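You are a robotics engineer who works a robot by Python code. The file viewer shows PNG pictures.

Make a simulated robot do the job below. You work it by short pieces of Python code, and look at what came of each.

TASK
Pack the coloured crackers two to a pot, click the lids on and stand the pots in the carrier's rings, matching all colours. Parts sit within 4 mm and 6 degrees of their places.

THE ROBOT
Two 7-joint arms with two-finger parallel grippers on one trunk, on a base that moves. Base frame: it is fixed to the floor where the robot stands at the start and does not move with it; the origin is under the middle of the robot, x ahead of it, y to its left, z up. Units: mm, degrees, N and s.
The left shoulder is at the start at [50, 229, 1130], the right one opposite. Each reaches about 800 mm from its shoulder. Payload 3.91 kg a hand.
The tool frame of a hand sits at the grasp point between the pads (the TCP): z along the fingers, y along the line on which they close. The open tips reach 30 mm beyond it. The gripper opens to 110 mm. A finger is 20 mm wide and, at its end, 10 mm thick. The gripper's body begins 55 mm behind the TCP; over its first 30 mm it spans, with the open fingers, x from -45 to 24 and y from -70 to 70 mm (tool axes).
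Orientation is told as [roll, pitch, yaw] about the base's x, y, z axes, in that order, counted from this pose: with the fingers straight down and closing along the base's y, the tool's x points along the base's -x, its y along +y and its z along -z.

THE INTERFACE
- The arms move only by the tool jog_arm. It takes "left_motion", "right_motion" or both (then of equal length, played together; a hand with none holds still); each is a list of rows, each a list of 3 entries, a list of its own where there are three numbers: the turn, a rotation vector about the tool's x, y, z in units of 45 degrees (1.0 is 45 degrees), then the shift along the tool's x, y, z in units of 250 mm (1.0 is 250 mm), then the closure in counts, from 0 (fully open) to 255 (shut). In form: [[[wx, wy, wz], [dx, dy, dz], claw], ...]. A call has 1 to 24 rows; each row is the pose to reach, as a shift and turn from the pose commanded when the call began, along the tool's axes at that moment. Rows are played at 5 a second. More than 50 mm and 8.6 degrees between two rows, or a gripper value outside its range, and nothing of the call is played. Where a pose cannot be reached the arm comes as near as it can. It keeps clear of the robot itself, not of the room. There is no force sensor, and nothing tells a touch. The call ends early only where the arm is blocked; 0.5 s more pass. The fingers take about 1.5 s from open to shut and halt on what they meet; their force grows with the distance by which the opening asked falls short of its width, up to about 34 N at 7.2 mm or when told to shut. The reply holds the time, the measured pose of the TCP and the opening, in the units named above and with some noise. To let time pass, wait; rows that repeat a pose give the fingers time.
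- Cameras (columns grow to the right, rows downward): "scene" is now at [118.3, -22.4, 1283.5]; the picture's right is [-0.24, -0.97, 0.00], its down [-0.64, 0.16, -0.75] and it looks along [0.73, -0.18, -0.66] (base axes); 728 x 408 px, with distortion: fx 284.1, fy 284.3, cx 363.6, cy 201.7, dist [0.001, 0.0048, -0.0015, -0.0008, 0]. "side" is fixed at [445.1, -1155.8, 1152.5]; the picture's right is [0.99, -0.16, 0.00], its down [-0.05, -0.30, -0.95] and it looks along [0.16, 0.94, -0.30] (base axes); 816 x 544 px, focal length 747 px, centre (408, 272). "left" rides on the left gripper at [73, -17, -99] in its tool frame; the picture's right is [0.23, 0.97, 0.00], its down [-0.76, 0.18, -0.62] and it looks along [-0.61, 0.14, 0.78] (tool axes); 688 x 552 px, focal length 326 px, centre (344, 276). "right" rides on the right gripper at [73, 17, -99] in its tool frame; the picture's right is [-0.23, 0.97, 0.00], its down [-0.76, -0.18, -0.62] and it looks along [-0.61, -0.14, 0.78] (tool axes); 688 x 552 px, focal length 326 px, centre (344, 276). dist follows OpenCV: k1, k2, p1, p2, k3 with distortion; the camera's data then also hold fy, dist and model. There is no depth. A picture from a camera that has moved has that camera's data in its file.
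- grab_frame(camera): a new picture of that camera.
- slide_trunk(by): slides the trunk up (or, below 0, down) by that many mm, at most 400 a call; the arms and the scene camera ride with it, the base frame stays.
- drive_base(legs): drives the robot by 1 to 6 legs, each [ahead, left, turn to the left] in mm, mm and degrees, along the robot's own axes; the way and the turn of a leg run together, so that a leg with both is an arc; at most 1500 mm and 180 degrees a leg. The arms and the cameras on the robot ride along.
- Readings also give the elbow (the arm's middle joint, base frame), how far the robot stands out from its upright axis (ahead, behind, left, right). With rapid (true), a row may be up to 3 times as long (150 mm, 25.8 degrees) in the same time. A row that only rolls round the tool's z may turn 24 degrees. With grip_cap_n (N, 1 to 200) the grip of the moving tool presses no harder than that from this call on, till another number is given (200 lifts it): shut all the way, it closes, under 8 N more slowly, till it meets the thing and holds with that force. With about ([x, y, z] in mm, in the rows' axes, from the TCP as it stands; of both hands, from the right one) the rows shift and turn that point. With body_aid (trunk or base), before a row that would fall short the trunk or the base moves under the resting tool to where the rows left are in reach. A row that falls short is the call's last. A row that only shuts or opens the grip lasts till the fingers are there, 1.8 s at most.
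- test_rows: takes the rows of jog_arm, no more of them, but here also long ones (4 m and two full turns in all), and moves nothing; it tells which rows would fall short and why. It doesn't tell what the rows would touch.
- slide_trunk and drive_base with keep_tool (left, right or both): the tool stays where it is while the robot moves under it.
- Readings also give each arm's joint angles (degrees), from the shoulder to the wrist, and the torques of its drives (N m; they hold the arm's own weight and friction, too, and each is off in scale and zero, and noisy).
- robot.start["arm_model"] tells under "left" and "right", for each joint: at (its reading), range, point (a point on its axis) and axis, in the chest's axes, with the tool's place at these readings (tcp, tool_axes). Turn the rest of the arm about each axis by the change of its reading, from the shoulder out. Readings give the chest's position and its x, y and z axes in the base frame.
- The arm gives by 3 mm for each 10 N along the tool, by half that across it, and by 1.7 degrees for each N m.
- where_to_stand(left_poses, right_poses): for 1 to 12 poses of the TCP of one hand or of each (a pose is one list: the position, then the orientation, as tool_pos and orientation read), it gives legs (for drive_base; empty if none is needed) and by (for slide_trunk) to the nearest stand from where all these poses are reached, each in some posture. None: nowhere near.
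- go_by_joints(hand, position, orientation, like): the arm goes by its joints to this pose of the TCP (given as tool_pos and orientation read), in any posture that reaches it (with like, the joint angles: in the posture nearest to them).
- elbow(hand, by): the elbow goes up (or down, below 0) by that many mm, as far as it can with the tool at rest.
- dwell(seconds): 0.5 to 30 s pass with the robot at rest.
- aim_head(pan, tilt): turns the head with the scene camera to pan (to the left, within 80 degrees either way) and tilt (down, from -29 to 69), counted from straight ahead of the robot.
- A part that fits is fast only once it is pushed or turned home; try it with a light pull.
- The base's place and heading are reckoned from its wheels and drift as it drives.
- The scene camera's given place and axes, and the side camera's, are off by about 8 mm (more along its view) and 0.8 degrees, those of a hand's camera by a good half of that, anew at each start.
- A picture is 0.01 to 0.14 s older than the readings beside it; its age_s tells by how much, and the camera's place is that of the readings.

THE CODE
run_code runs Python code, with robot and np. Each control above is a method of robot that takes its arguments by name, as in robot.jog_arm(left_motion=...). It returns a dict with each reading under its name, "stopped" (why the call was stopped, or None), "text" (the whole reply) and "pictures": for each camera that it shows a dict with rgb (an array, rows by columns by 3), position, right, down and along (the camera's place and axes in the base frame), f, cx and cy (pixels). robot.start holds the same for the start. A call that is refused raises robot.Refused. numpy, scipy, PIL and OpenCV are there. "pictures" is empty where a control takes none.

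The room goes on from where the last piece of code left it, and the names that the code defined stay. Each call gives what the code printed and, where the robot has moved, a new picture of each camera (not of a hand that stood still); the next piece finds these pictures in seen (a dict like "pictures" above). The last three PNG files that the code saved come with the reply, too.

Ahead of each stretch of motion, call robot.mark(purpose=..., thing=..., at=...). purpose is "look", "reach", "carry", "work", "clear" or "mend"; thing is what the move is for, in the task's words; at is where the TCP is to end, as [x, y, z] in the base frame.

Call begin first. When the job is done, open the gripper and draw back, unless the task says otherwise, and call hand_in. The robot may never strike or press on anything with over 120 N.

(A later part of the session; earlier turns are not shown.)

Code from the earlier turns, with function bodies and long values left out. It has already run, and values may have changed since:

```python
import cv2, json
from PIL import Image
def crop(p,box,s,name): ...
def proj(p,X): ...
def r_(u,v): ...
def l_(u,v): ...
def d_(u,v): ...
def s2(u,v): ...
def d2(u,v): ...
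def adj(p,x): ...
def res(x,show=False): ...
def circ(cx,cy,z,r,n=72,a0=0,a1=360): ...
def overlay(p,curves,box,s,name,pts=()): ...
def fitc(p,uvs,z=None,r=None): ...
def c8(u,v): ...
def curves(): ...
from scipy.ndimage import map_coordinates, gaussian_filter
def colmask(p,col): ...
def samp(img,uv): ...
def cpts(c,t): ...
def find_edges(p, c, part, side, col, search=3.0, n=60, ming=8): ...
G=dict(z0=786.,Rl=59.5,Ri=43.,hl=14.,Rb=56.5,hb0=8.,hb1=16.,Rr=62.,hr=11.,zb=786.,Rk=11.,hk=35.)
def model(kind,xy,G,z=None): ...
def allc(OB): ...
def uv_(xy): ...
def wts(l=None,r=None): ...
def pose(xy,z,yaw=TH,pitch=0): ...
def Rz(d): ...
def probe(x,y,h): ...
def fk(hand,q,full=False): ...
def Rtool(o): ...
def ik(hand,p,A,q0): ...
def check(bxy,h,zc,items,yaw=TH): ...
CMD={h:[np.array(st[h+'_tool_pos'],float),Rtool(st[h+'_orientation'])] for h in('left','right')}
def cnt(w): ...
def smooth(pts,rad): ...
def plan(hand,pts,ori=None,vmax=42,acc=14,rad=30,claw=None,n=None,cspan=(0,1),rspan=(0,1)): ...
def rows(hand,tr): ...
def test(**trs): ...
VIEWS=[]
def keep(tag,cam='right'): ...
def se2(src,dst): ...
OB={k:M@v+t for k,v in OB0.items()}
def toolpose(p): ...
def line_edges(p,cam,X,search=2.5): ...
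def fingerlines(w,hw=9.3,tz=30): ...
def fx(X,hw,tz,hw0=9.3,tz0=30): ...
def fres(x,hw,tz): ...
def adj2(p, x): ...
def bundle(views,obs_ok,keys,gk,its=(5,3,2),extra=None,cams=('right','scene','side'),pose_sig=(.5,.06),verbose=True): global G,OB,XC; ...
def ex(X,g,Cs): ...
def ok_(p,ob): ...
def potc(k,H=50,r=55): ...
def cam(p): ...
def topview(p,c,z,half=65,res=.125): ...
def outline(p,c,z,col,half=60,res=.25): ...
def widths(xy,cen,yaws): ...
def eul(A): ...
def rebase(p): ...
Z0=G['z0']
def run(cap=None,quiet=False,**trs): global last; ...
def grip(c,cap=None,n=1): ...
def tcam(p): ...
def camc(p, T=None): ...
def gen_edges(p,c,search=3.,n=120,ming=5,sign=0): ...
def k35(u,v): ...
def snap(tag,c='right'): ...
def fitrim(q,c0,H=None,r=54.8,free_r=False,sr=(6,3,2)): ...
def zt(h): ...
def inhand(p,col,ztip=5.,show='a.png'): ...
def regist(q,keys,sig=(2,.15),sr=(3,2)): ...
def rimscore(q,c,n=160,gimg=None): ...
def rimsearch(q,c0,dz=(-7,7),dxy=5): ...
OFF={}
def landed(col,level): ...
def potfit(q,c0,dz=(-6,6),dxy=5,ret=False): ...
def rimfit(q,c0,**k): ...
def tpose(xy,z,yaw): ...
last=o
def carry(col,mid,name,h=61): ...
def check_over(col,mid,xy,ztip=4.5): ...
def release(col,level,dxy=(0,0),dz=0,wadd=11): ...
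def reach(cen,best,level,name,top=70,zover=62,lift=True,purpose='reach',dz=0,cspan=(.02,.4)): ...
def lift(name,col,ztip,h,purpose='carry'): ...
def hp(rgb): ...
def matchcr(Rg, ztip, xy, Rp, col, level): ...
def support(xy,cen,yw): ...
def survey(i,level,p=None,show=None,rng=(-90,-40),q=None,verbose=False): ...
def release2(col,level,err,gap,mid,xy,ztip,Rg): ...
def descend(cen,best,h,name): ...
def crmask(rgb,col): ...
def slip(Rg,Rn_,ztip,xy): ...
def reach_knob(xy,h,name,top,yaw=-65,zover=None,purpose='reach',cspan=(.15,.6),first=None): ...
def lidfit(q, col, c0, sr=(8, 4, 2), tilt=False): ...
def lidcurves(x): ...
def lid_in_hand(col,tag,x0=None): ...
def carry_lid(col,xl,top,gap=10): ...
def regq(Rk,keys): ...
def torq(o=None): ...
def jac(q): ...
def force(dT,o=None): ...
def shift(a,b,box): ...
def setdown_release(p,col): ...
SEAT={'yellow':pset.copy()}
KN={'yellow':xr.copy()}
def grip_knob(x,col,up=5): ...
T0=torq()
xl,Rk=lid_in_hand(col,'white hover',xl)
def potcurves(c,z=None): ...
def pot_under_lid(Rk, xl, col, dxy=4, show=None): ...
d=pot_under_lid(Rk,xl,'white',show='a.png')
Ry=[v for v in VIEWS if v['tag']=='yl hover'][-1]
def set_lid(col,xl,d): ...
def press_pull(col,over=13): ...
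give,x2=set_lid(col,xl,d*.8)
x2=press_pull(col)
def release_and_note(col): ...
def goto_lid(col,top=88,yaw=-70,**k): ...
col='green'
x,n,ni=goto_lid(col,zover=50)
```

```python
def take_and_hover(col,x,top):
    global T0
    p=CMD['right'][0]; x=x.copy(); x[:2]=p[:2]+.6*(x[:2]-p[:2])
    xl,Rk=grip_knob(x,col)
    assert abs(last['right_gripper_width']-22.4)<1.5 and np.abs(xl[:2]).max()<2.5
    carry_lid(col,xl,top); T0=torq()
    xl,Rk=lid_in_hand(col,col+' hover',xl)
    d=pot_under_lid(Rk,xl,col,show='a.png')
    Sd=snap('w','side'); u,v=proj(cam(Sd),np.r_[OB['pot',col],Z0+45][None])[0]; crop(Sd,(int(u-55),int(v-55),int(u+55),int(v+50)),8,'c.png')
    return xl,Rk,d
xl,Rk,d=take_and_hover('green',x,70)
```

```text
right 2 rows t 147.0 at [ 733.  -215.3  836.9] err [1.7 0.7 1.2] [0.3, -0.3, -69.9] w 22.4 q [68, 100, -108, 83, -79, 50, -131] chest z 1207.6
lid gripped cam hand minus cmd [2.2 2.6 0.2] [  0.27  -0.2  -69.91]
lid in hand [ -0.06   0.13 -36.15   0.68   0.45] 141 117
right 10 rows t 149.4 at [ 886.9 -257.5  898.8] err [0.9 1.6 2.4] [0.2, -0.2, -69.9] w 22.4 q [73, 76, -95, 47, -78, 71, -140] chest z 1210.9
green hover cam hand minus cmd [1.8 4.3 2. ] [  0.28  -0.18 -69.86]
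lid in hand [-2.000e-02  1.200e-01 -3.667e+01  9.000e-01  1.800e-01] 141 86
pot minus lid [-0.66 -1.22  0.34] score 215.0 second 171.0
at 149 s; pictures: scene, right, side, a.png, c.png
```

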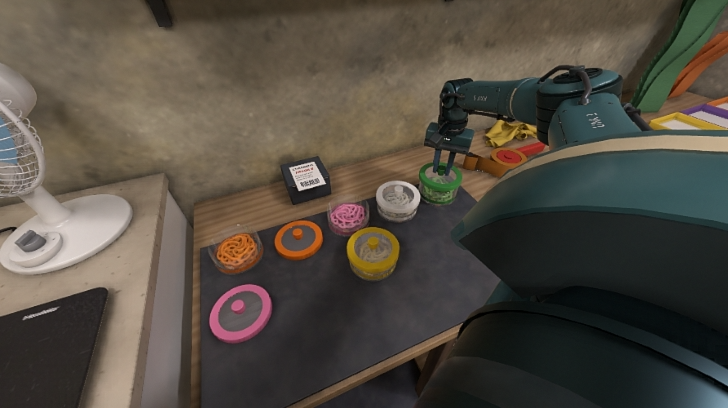

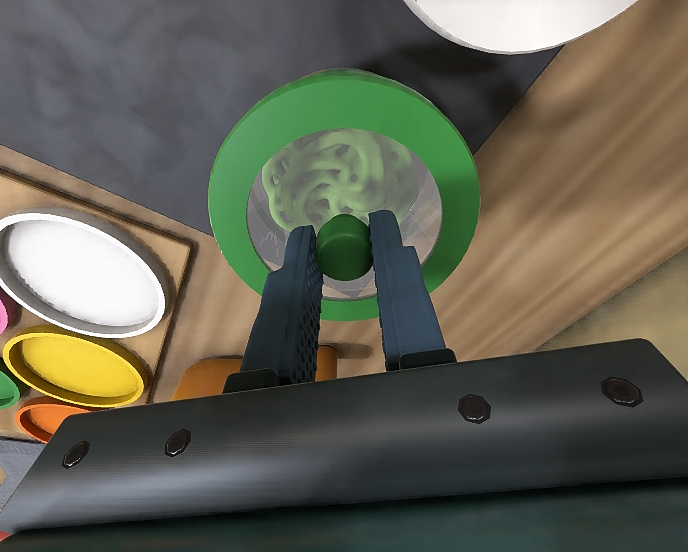

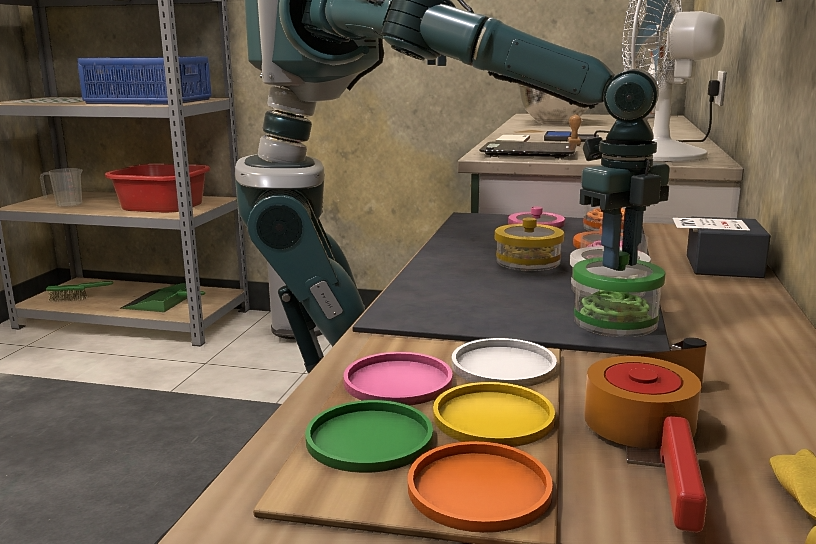

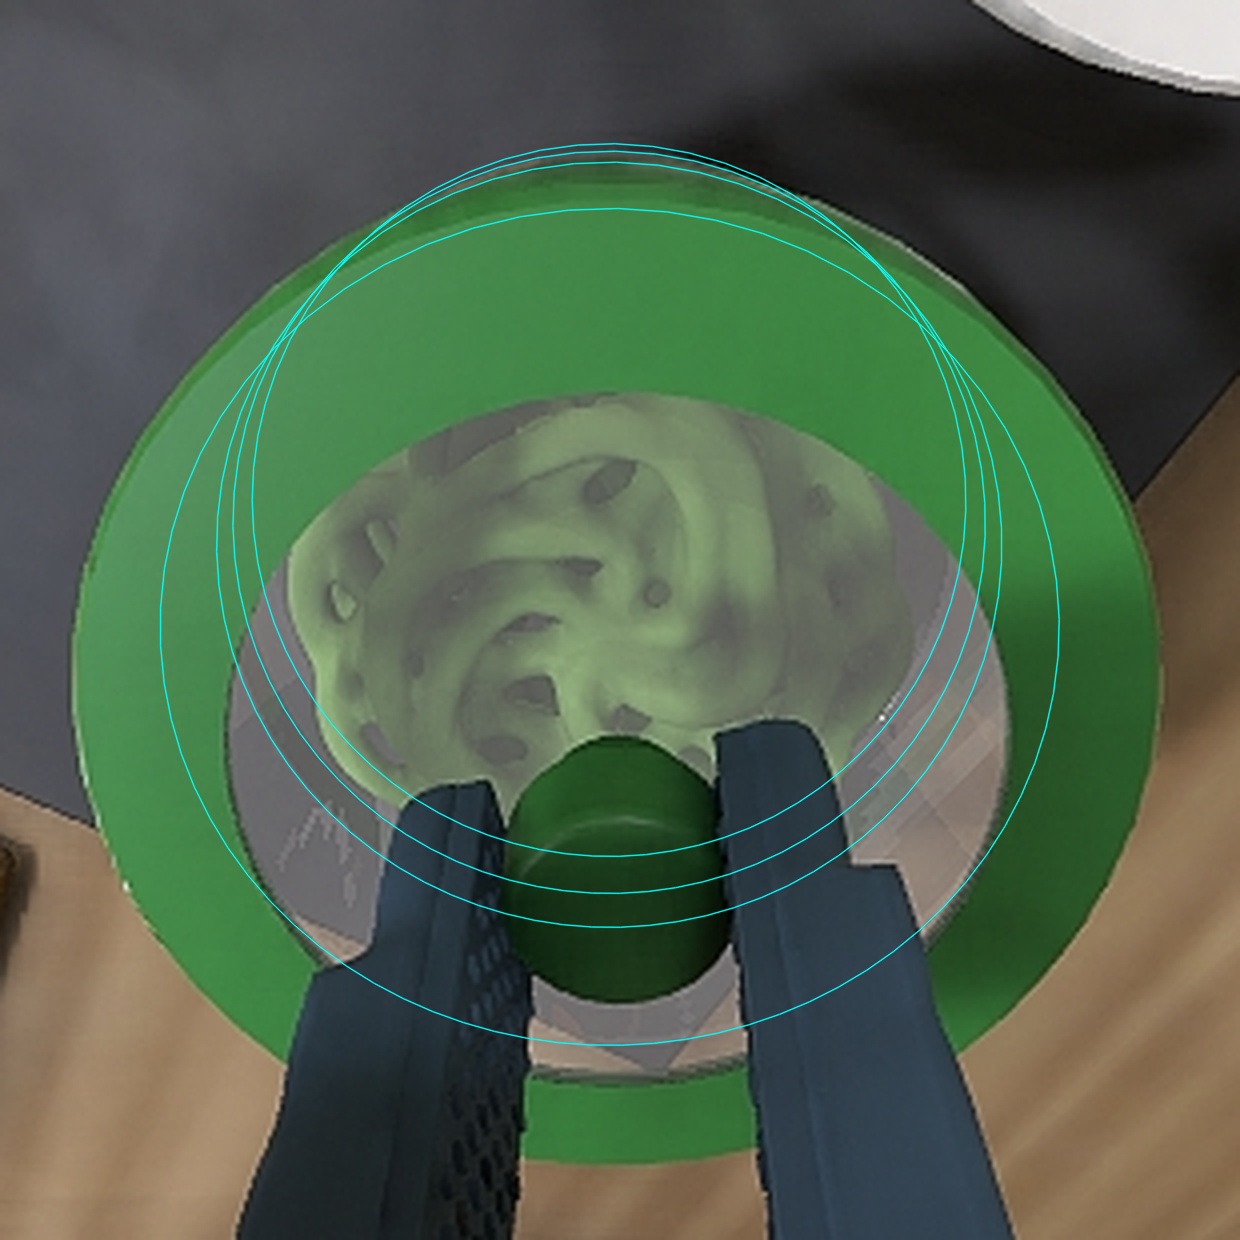

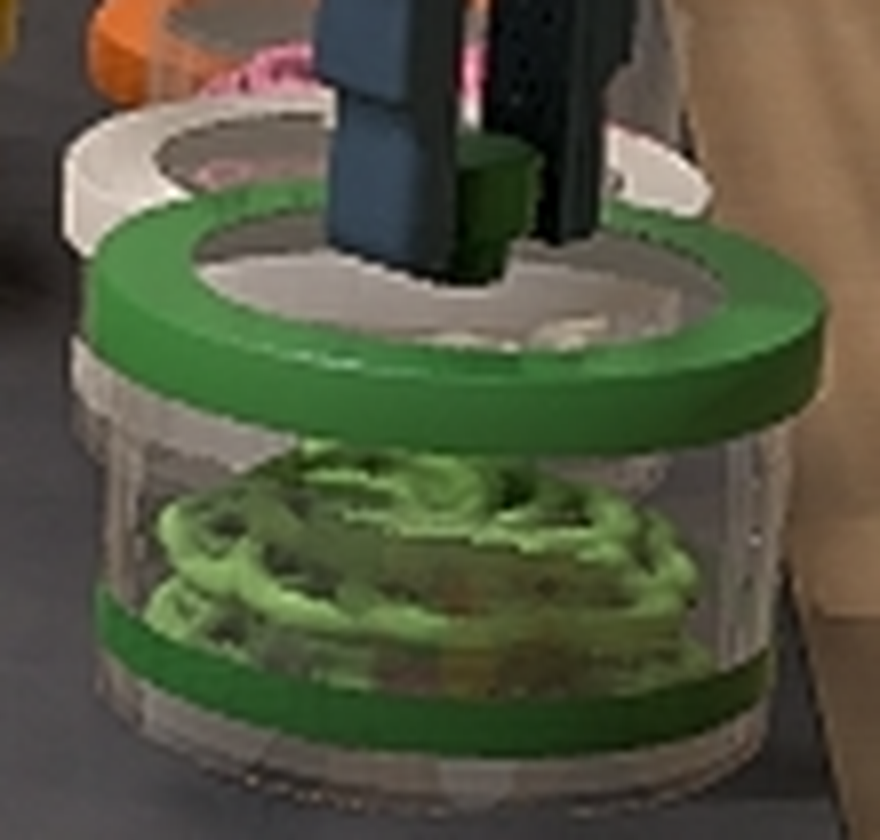

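```python
q=tcam(Rk); E=dict(q); f=Rk['rgb'].astype(float); gch=np.clip((f[...,1]-(f[...,0]+f[...,2])/2+8)*12,0,255)
E['rgb']=np.repeat(gch[...,None],3,2).astype(np.uint8)
zb=Z0+OFF[col][2]-Rk['cmd'][2]
overlay(E,[(c_,(255,0,0)) for c_ in potcurves(xl[:2]+d[:2],zb)[:2]],(230,50,460,290),5,'a.png')
E['rgb']=np.clip(f*2.2,0,255).astype(np.uint8); overlay(E,[(c_,(255,0,0)) for c_ in lidcurves(xl)[:2]],(270,55,420,110),9,'b.png'); crop(E,(270,55,420,110),9,'c.png')
xw,n,ni=lidfit(camc(Rk),'white',KN['white'][:3]); print(xw[:3]-KN['white'][:3],n,ni)
```

```text
[-4.36985255 -2.07811395 17.66429442] 20 16
at 149 s; pictures: a.png, b.png, c.png
```

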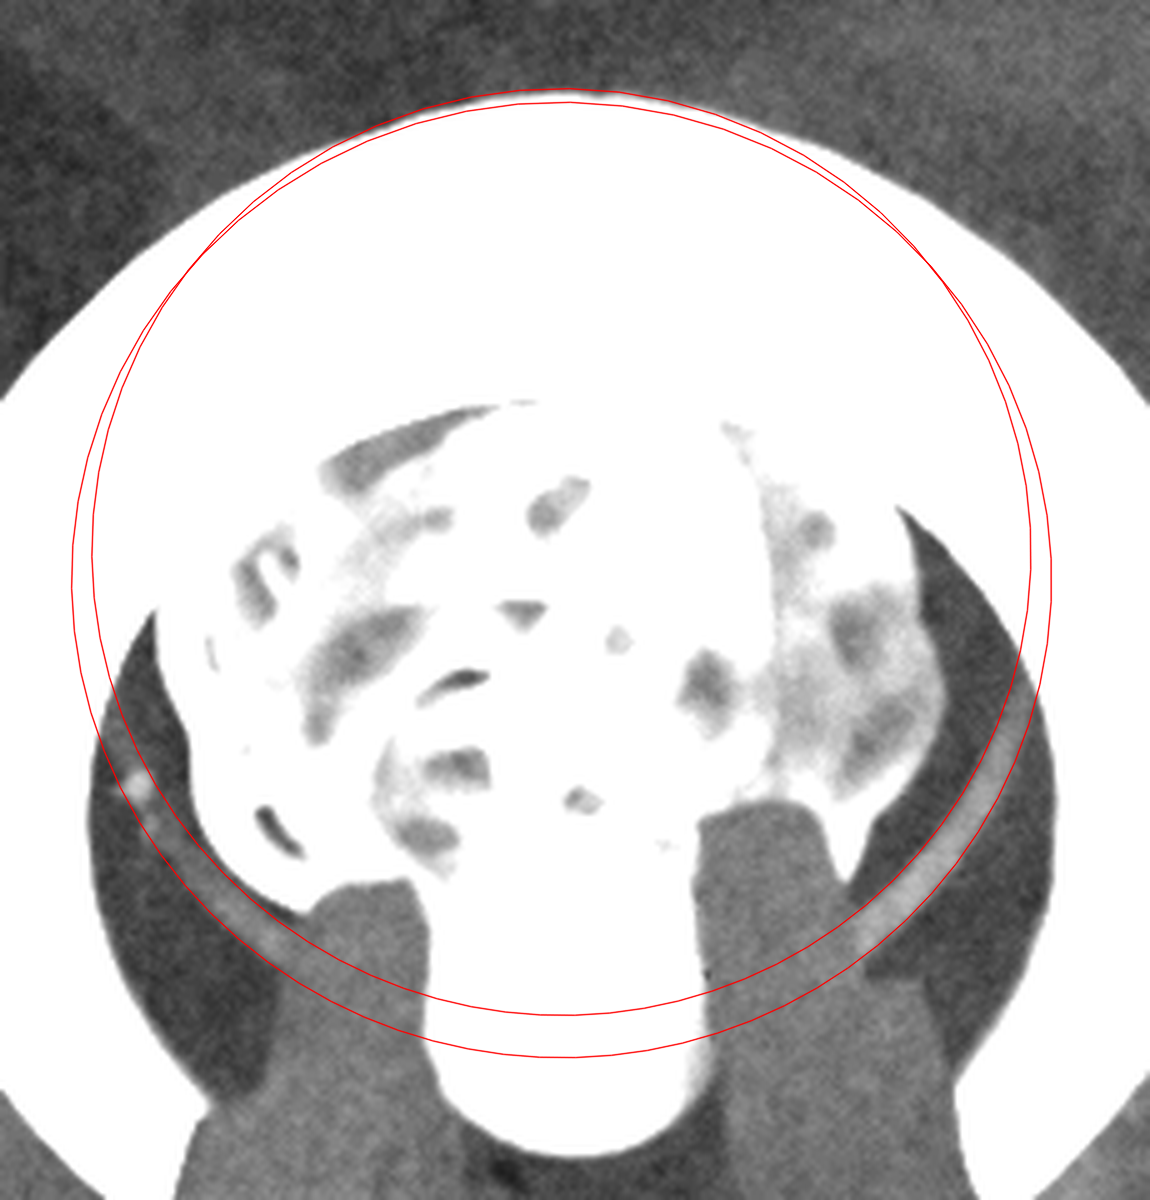

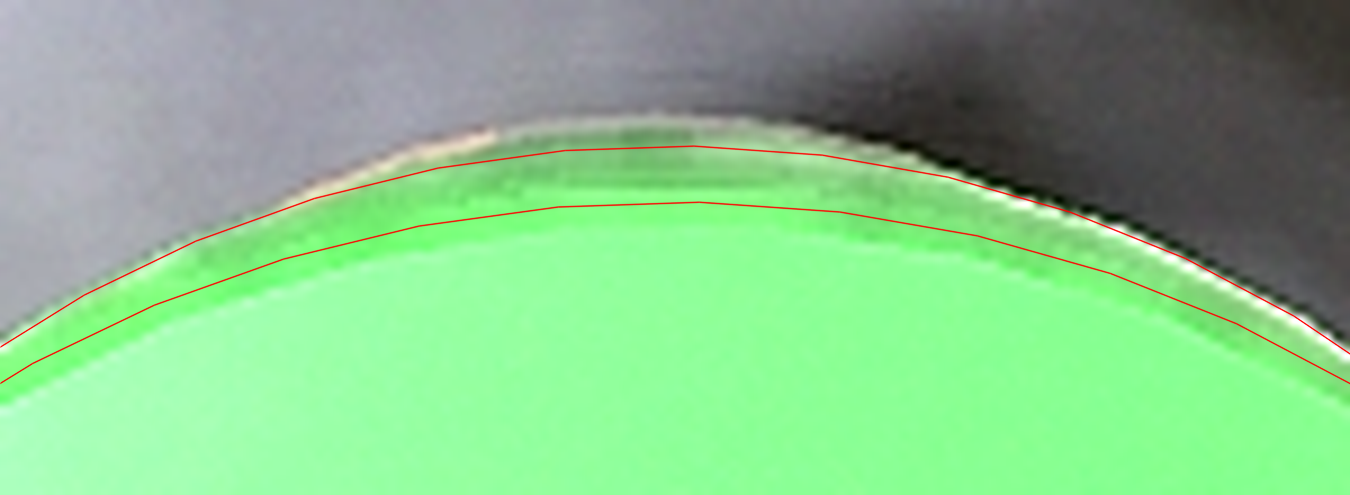

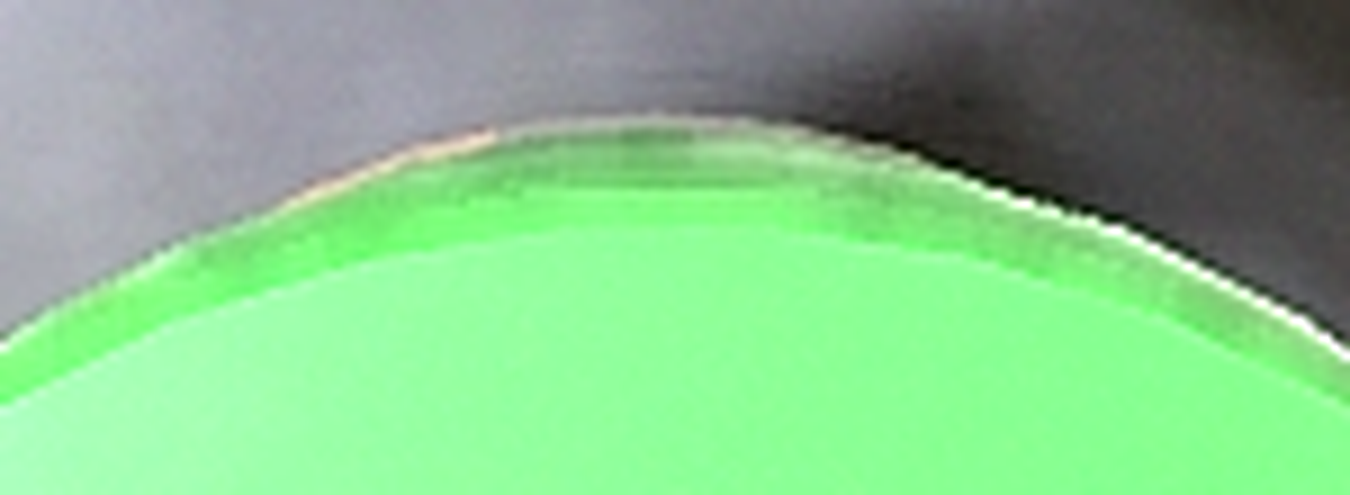

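```python
xl=np.array([-.06,.13,-36.15,.68,.45])
give,x2=set_lid(col,xl,np.array([-.4,-1.2]))
assert give<4.5 and np.abs(x2-xl)[2:].max()<1.5
x2=press_pull(col)
```

```text
right 5 rows t 150.7 at [ 885.5 -259.1  879.7] err [-0.1  1.2  4.1] [0.3, -0.2, -69.9] w 22.4 q [70, 74, -95, 44, -75, 69, -142] chest z 1210.9
give 1.8 4.3
green set cam hand minus cmd [1.1 2.5 3.6] [  0.25  -0.22 -69.95]
lid in hand [ -0.06   0.13 -36.31   0.82   0.36]
right 4 rows t 151.8 at [ 885.8 -259.5  878.7] err [ 0.2  0.8 15.5] [0.4, -0.4, -69.9] w 22.4 q [69, 72, -95, 42, -75, 68, -143] chest z 1211.5
force (array([-1.28163052,  1.90049131, 24.3290845 ]), np.float64(22.835636454365737))
green press cam hand minus cmd [ 0.3  3.  14.5] [  0.47  -0.44 -70.06]
lid in hand [  0.09   0.05 -36.29   0.79   0.28]
right 4 rows t 153.0 at [ 885.6 -259.9  882.8] err [0.  0.4 2.1] [0.2, -0.3, -69.8] w 22.4 q [70, 74, -95, 44, -76, 69, -142] chest z 1210.9
force (array([ 0.50616584,  0.91597497, -1.77621605]), np.float64(-1.9497017972744766))
green pull cam hand minus cmd [1.6 2.9 1.5] [  0.24  -0.2  -69.86]
cracker shift in hand picture (array([0.02, 0.03]), 0.998)
at 153 s; pictures: scene, right, side, c.png, b.png
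```

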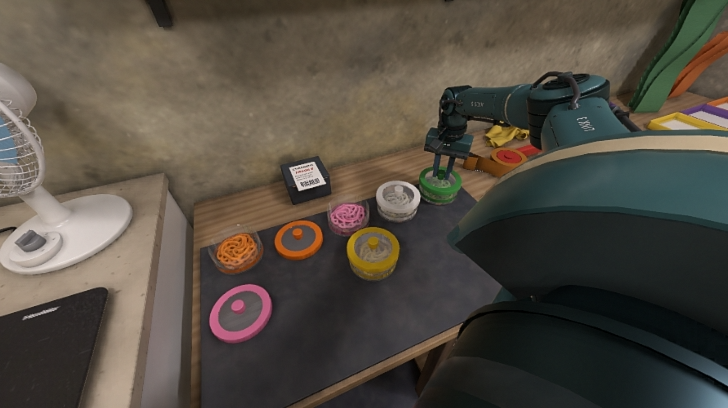

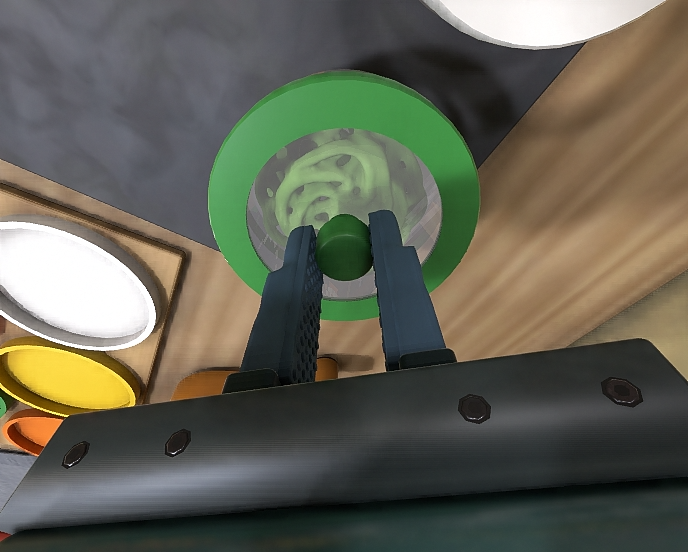

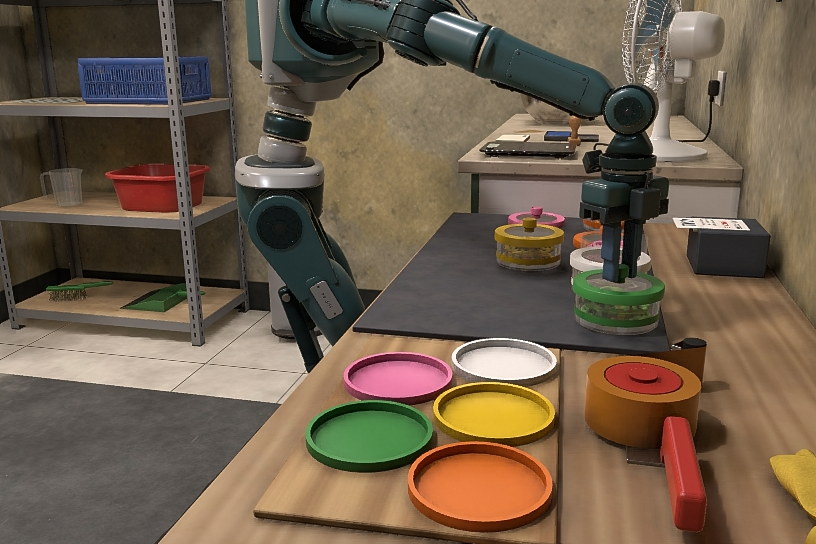

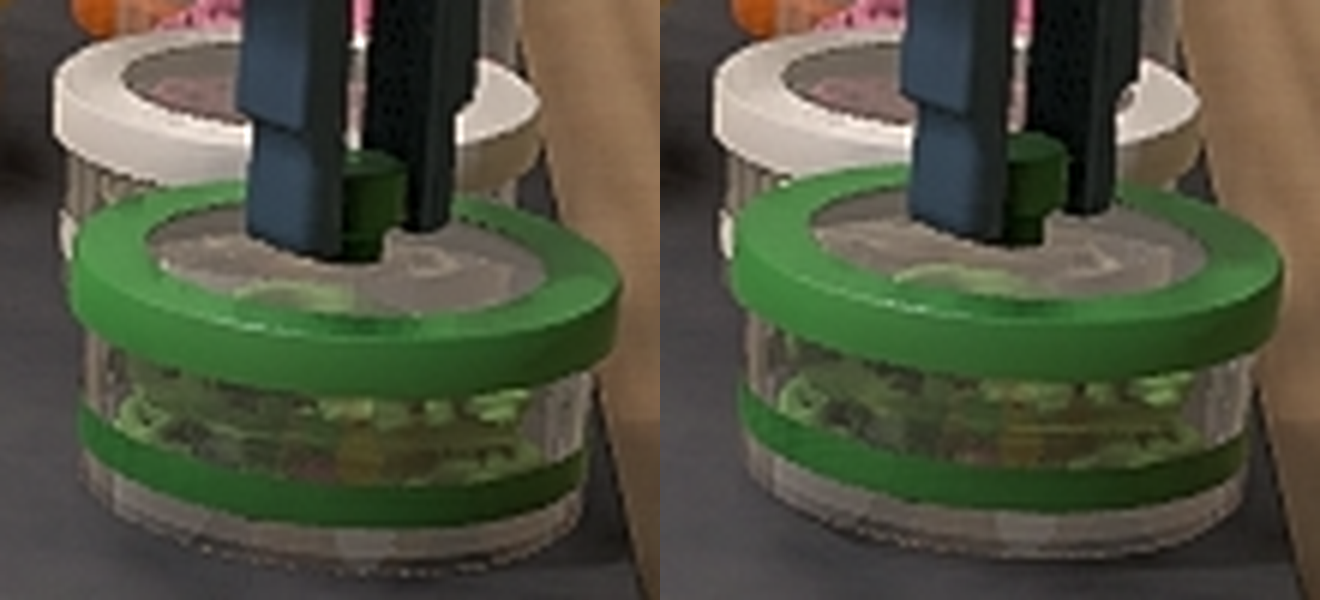

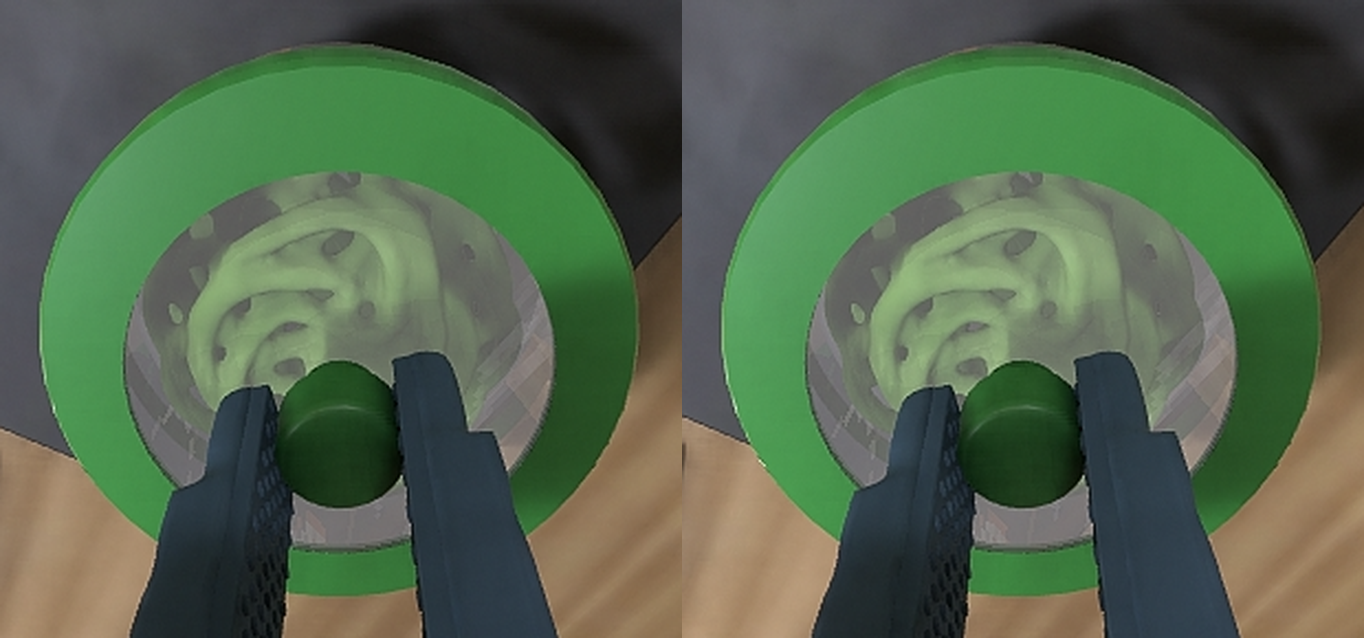

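```python
release_and_note('green')
col='pink'; x,n,ni=goto_lid(col,top=95,zover=65,yaw=-65)
```

```text
right 3 rows t 153.8 at [ 885.7 -259.9  877.4] err [0.1 0.4 1.4] [0.3, -0.2, -69.8] w 42.3 q [69, 73, -95, 43, -76, 69, -142] chest z 1211.0
green released cam hand minus cmd [1.  2.1 2.2] [  0.22  -0.27 -69.84]
released lid (cmd frame) [885.27, -260.14, 840.12, 0.8, 0.31] h 53.5 from TCP [-0.3  0.1]
right 19 rows t 158.1 at [968.8 325.4 837.2] err [-2.3  2.   1.6] [0.1, -0.6, -64.7] w 42.3 q [73, 26, -99, 86, -105, 73, -51] chest z 1210.3
pink knob cam hand minus cmd [-0.1  2.5  1.4] [-1.000e-02 -6.000e-01 -6.465e+01]
[972.6, 324.72, 798.31, 0.01, 0.0] 138 111 d [1.45 1.28] 11.674468622834183
at 158 s; pictures: scene, right, side, a.png
```

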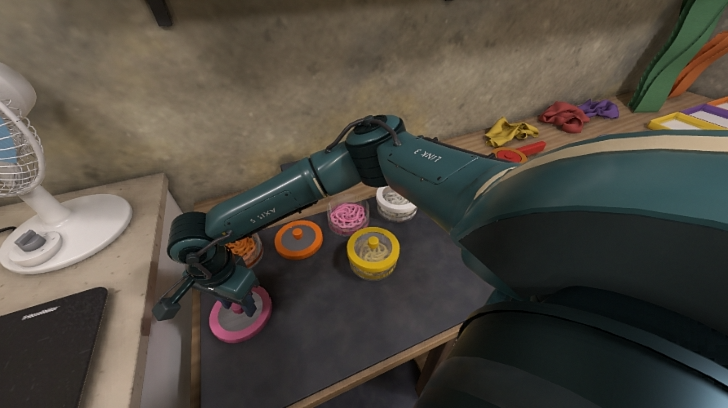

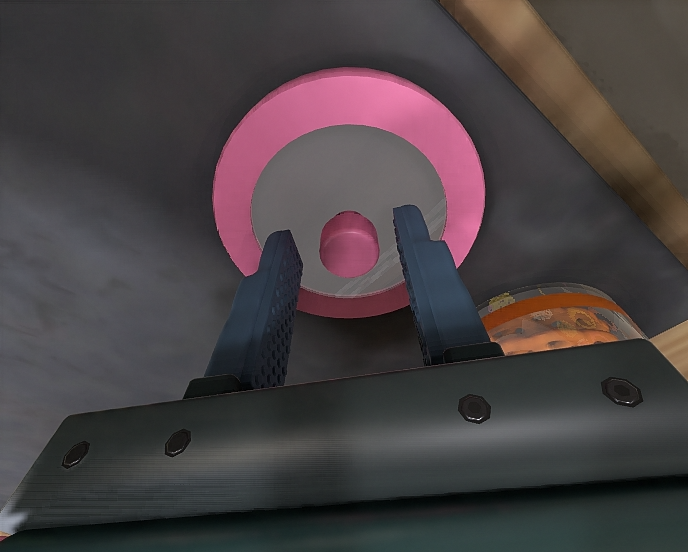

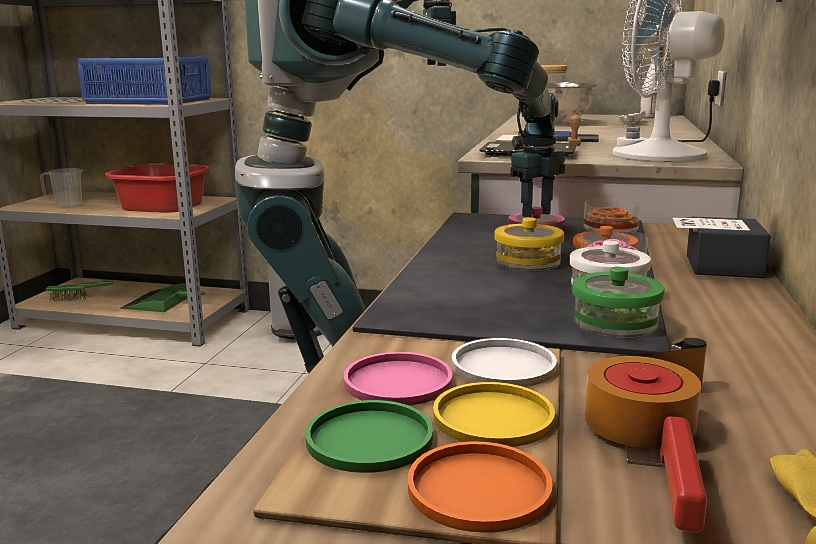

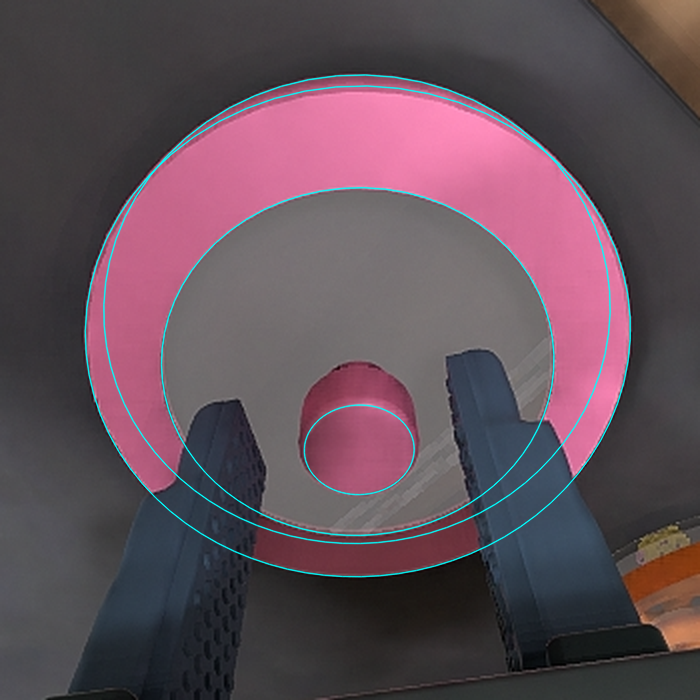

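```python
xl,Rk,d=take_and_hover('pink',x,70)
```

```text
right 2 rows t 159.0 at [972.2 325.8 834.5] err [0.2 1.6 1.2] [0.0, -0.2, -64.8] w 22.2 q [73, 26, -99, 85, -105, 72, -52] chest z 1210.3
lid gripped cam hand minus cmd [1.9 2.2 0.1] [ 5.000e-02 -2.900e-01 -6.476e+01]
lid in hand [ -0.51   0.86 -34.04   0.83   0.29] 138 119
right 14 rows t 162.2 at [994.4  -3.3 897.4] err [-1.6  0.3  4.1] [0.1, -0.3, -64.8] w 22.2 q [79, 62, -96, 78, -92, 73, -98] chest z 1206.6
pink hover cam hand minus cmd [-0.3  1.6  1.8] [  0.07  -0.36 -64.91]
lid in hand [ -0.54   0.82 -34.23   0.89   0.42] 132 101
pot minus lid [ 1.68  1.4  -0.36] score 1212.0 second 637.0
at 162 s; pictures: scene, right, side, a.png, c.png
```

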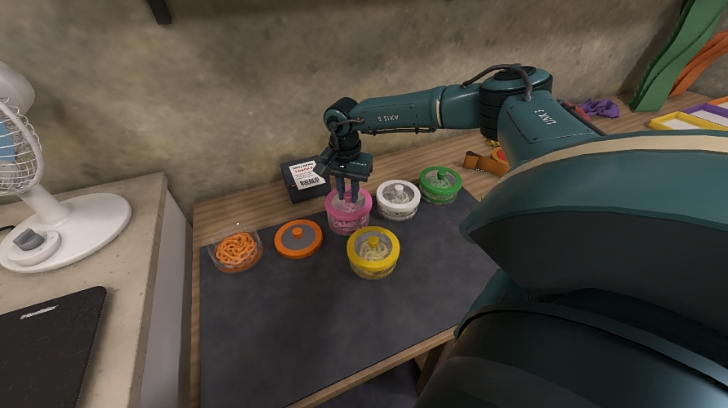

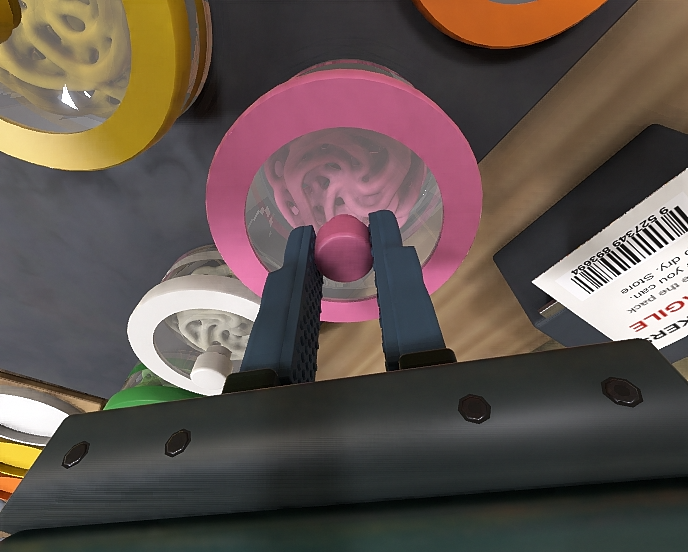

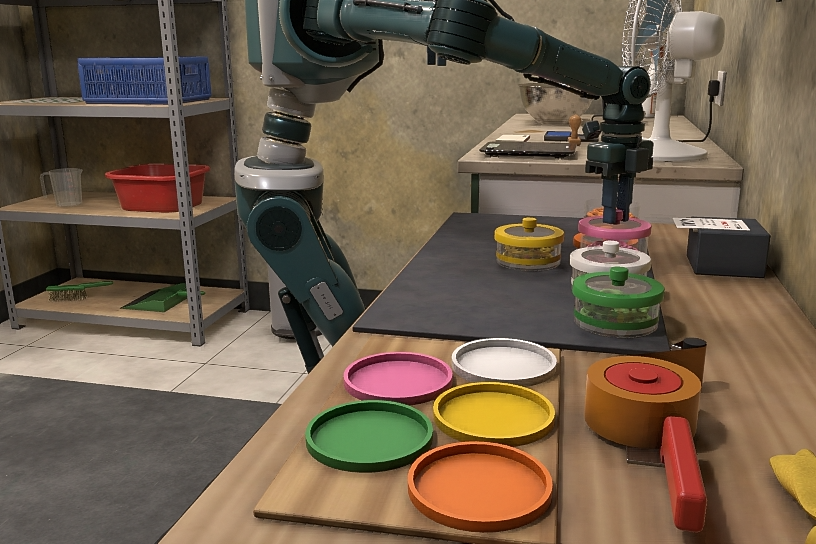

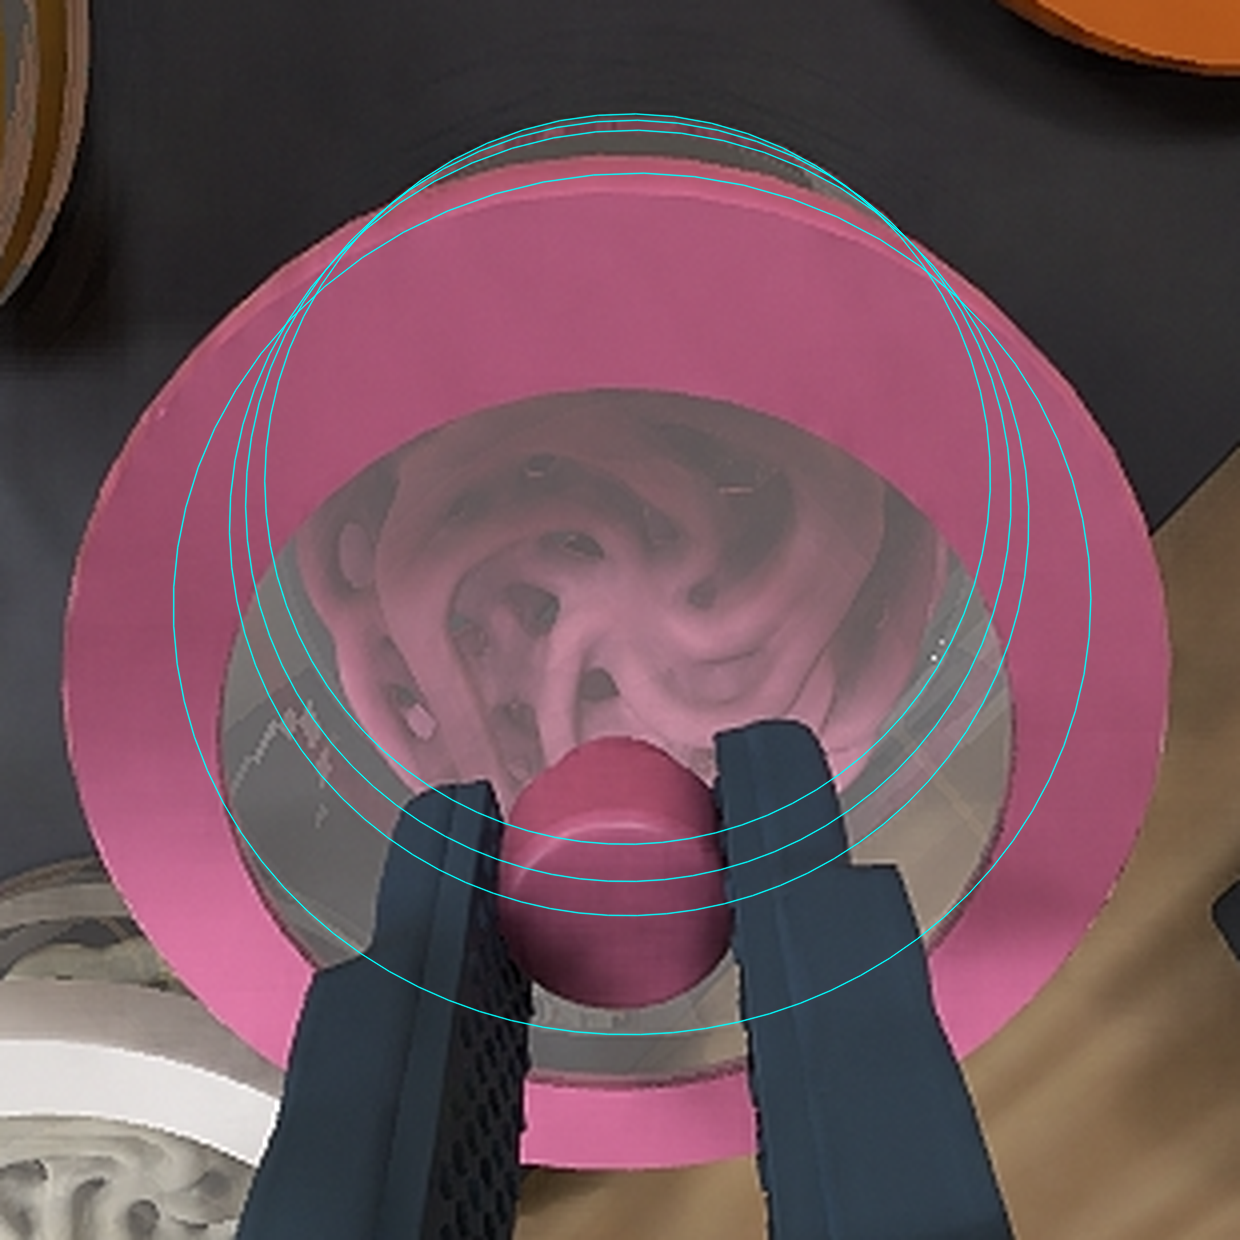

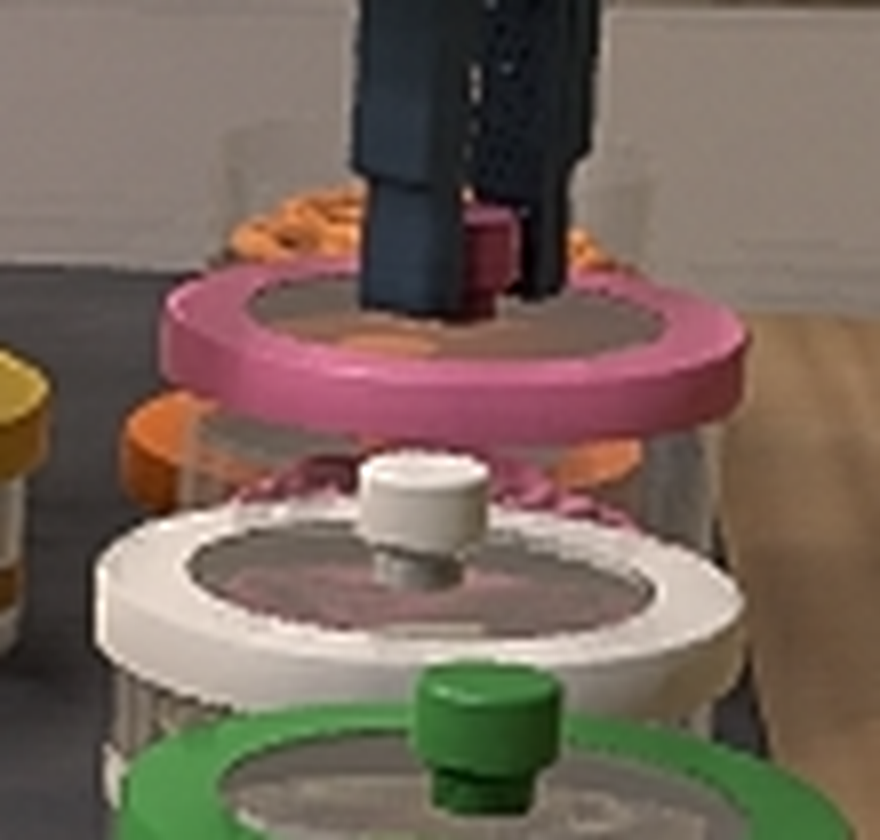

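```python
def ease(col,dxy,dz=-6):
    global xl,Rk,T0
    p=CMD['right'][0]; run(right=plan('right',[p+[dxy[0],dxy[1],dz]],vmax=4,acc=3)); T0=torq()
    Rk=snap(col+' hover2'); return pot_under_lid(Rk,xl,col,show='a.png')
d=ease(col,(1.0,1.0))
```

```text
right 3 rows t 163.1 at [996.4  -1.5 890.2] err [-0.6  1.1  2.9] [0.1, -0.3, -64.8] w 22.2 q [78, 61, -96, 77, -92, 72, -98] chest z 1206.6
pink hover2 cam hand minus cmd [1.6 1.4 2.7] [ 4.000e-02 -3.400e-01 -6.484e+01]
pot minus lid [-0.6   0.04  0.74] score 730.0 second 536.0
at 163 s; pictures: scene, right, side, a.png
```

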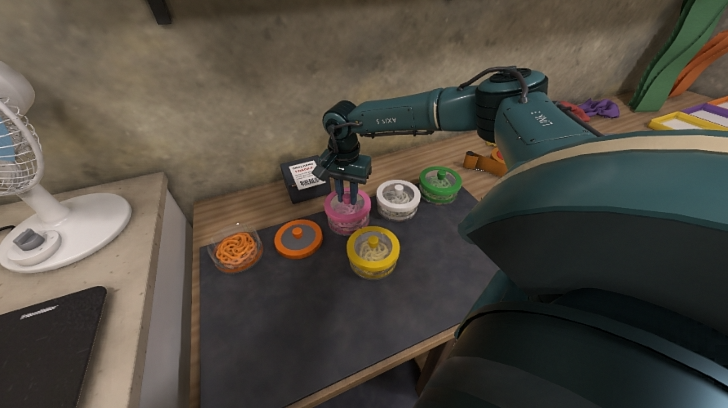

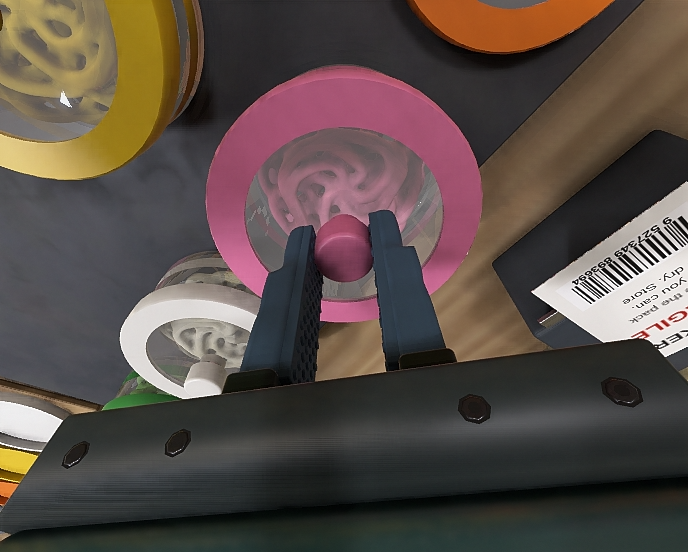

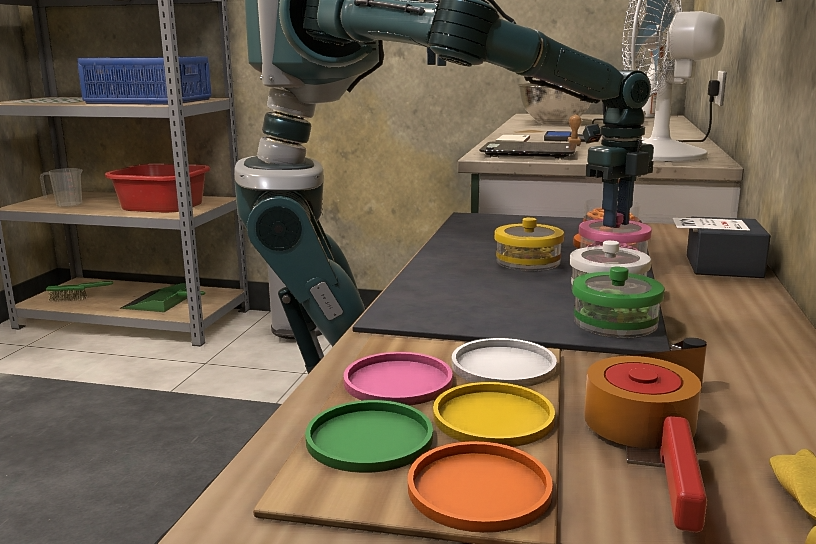

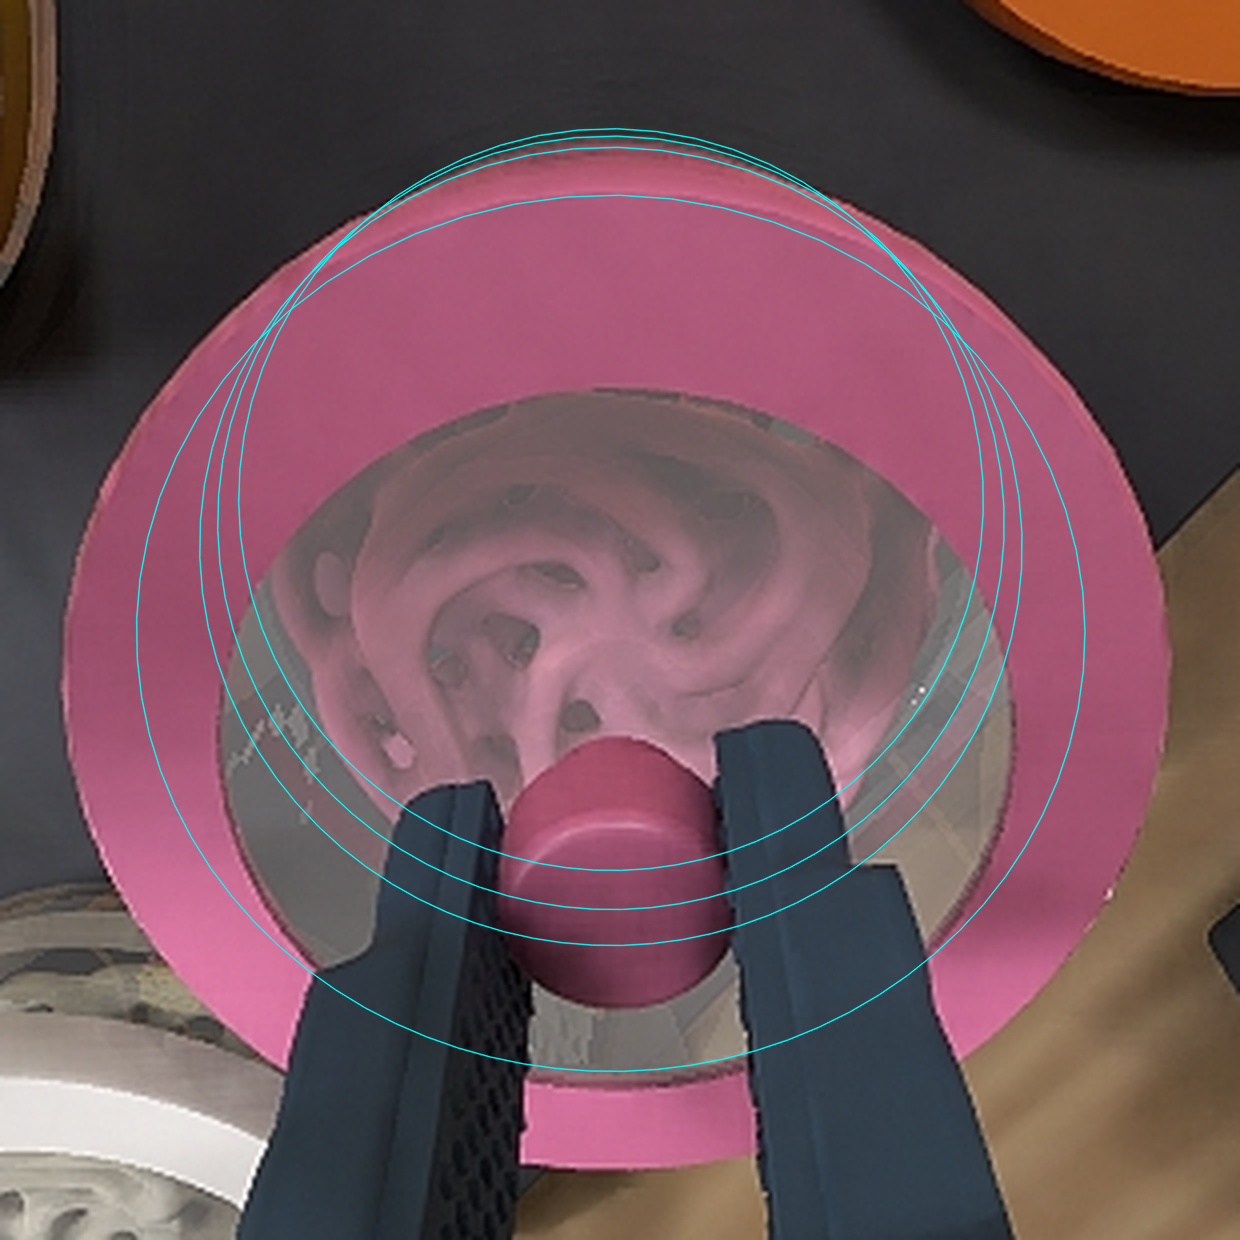

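```python
give,x2=set_lid(col,xl,np.array([-.5,-.2]))
assert give<4.5 and np.abs(x2-xl)[2:].max()<1.5
x2=press_pull(col)
```

```text
right 4 rows t 164.0 at [995.6  -2.3 877.4] err [-0.9  0.5  4.7] [0.1, -0.4, -64.9] w 22.2 q [77, 61, -96, 76, -92, 71, -98] chest z 1206.9
give 1.9 5.0
pink set cam hand minus cmd [-0.1  2.4  4. ] [ 6.000e-02 -4.000e-01 -6.497e+01]
lid in hand [ -0.52   0.83 -34.1    0.94   0.28]
right 4 rows t 165.0 at [995.7  -1.1 876.2] err [-0.8  1.7 15.9] [0.1, -0.4, -64.9] w 22.2 q [76, 60, -96, 75, -92, 71, -99] chest z 1207.2
force (array([-6.34921339, -1.44896636, 26.89120083]), np.float64(22.037274115097755))
pink press cam hand minus cmd [ 1.2  2.  14.8] [ 2.000e-02 -4.300e-01 -6.502e+01]
lid in hand [ -0.53   0.78 -34.09   0.87   0.39]
right 4 rows t 166.2 at [995.8  -1.8 881.2] err [-0.7  1.   3.6] [0.1, -0.4, -64.8] w 22.2 q [77, 61, -96, 76, -92, 71, -98] chest z 1207.3
force (array([ 2.60227452,  0.43023773, -2.60687553]), np.float64(-0.6416959934390805))
pink pull cam hand minus cmd [1.1 3.4 0.1] [  0.    -0.28 -64.83]
cracker shift in hand picture (array([ 0.03, -0.01]), 0.988)
at 166 s; pictures: scene, right, side, c.png, b.png
```

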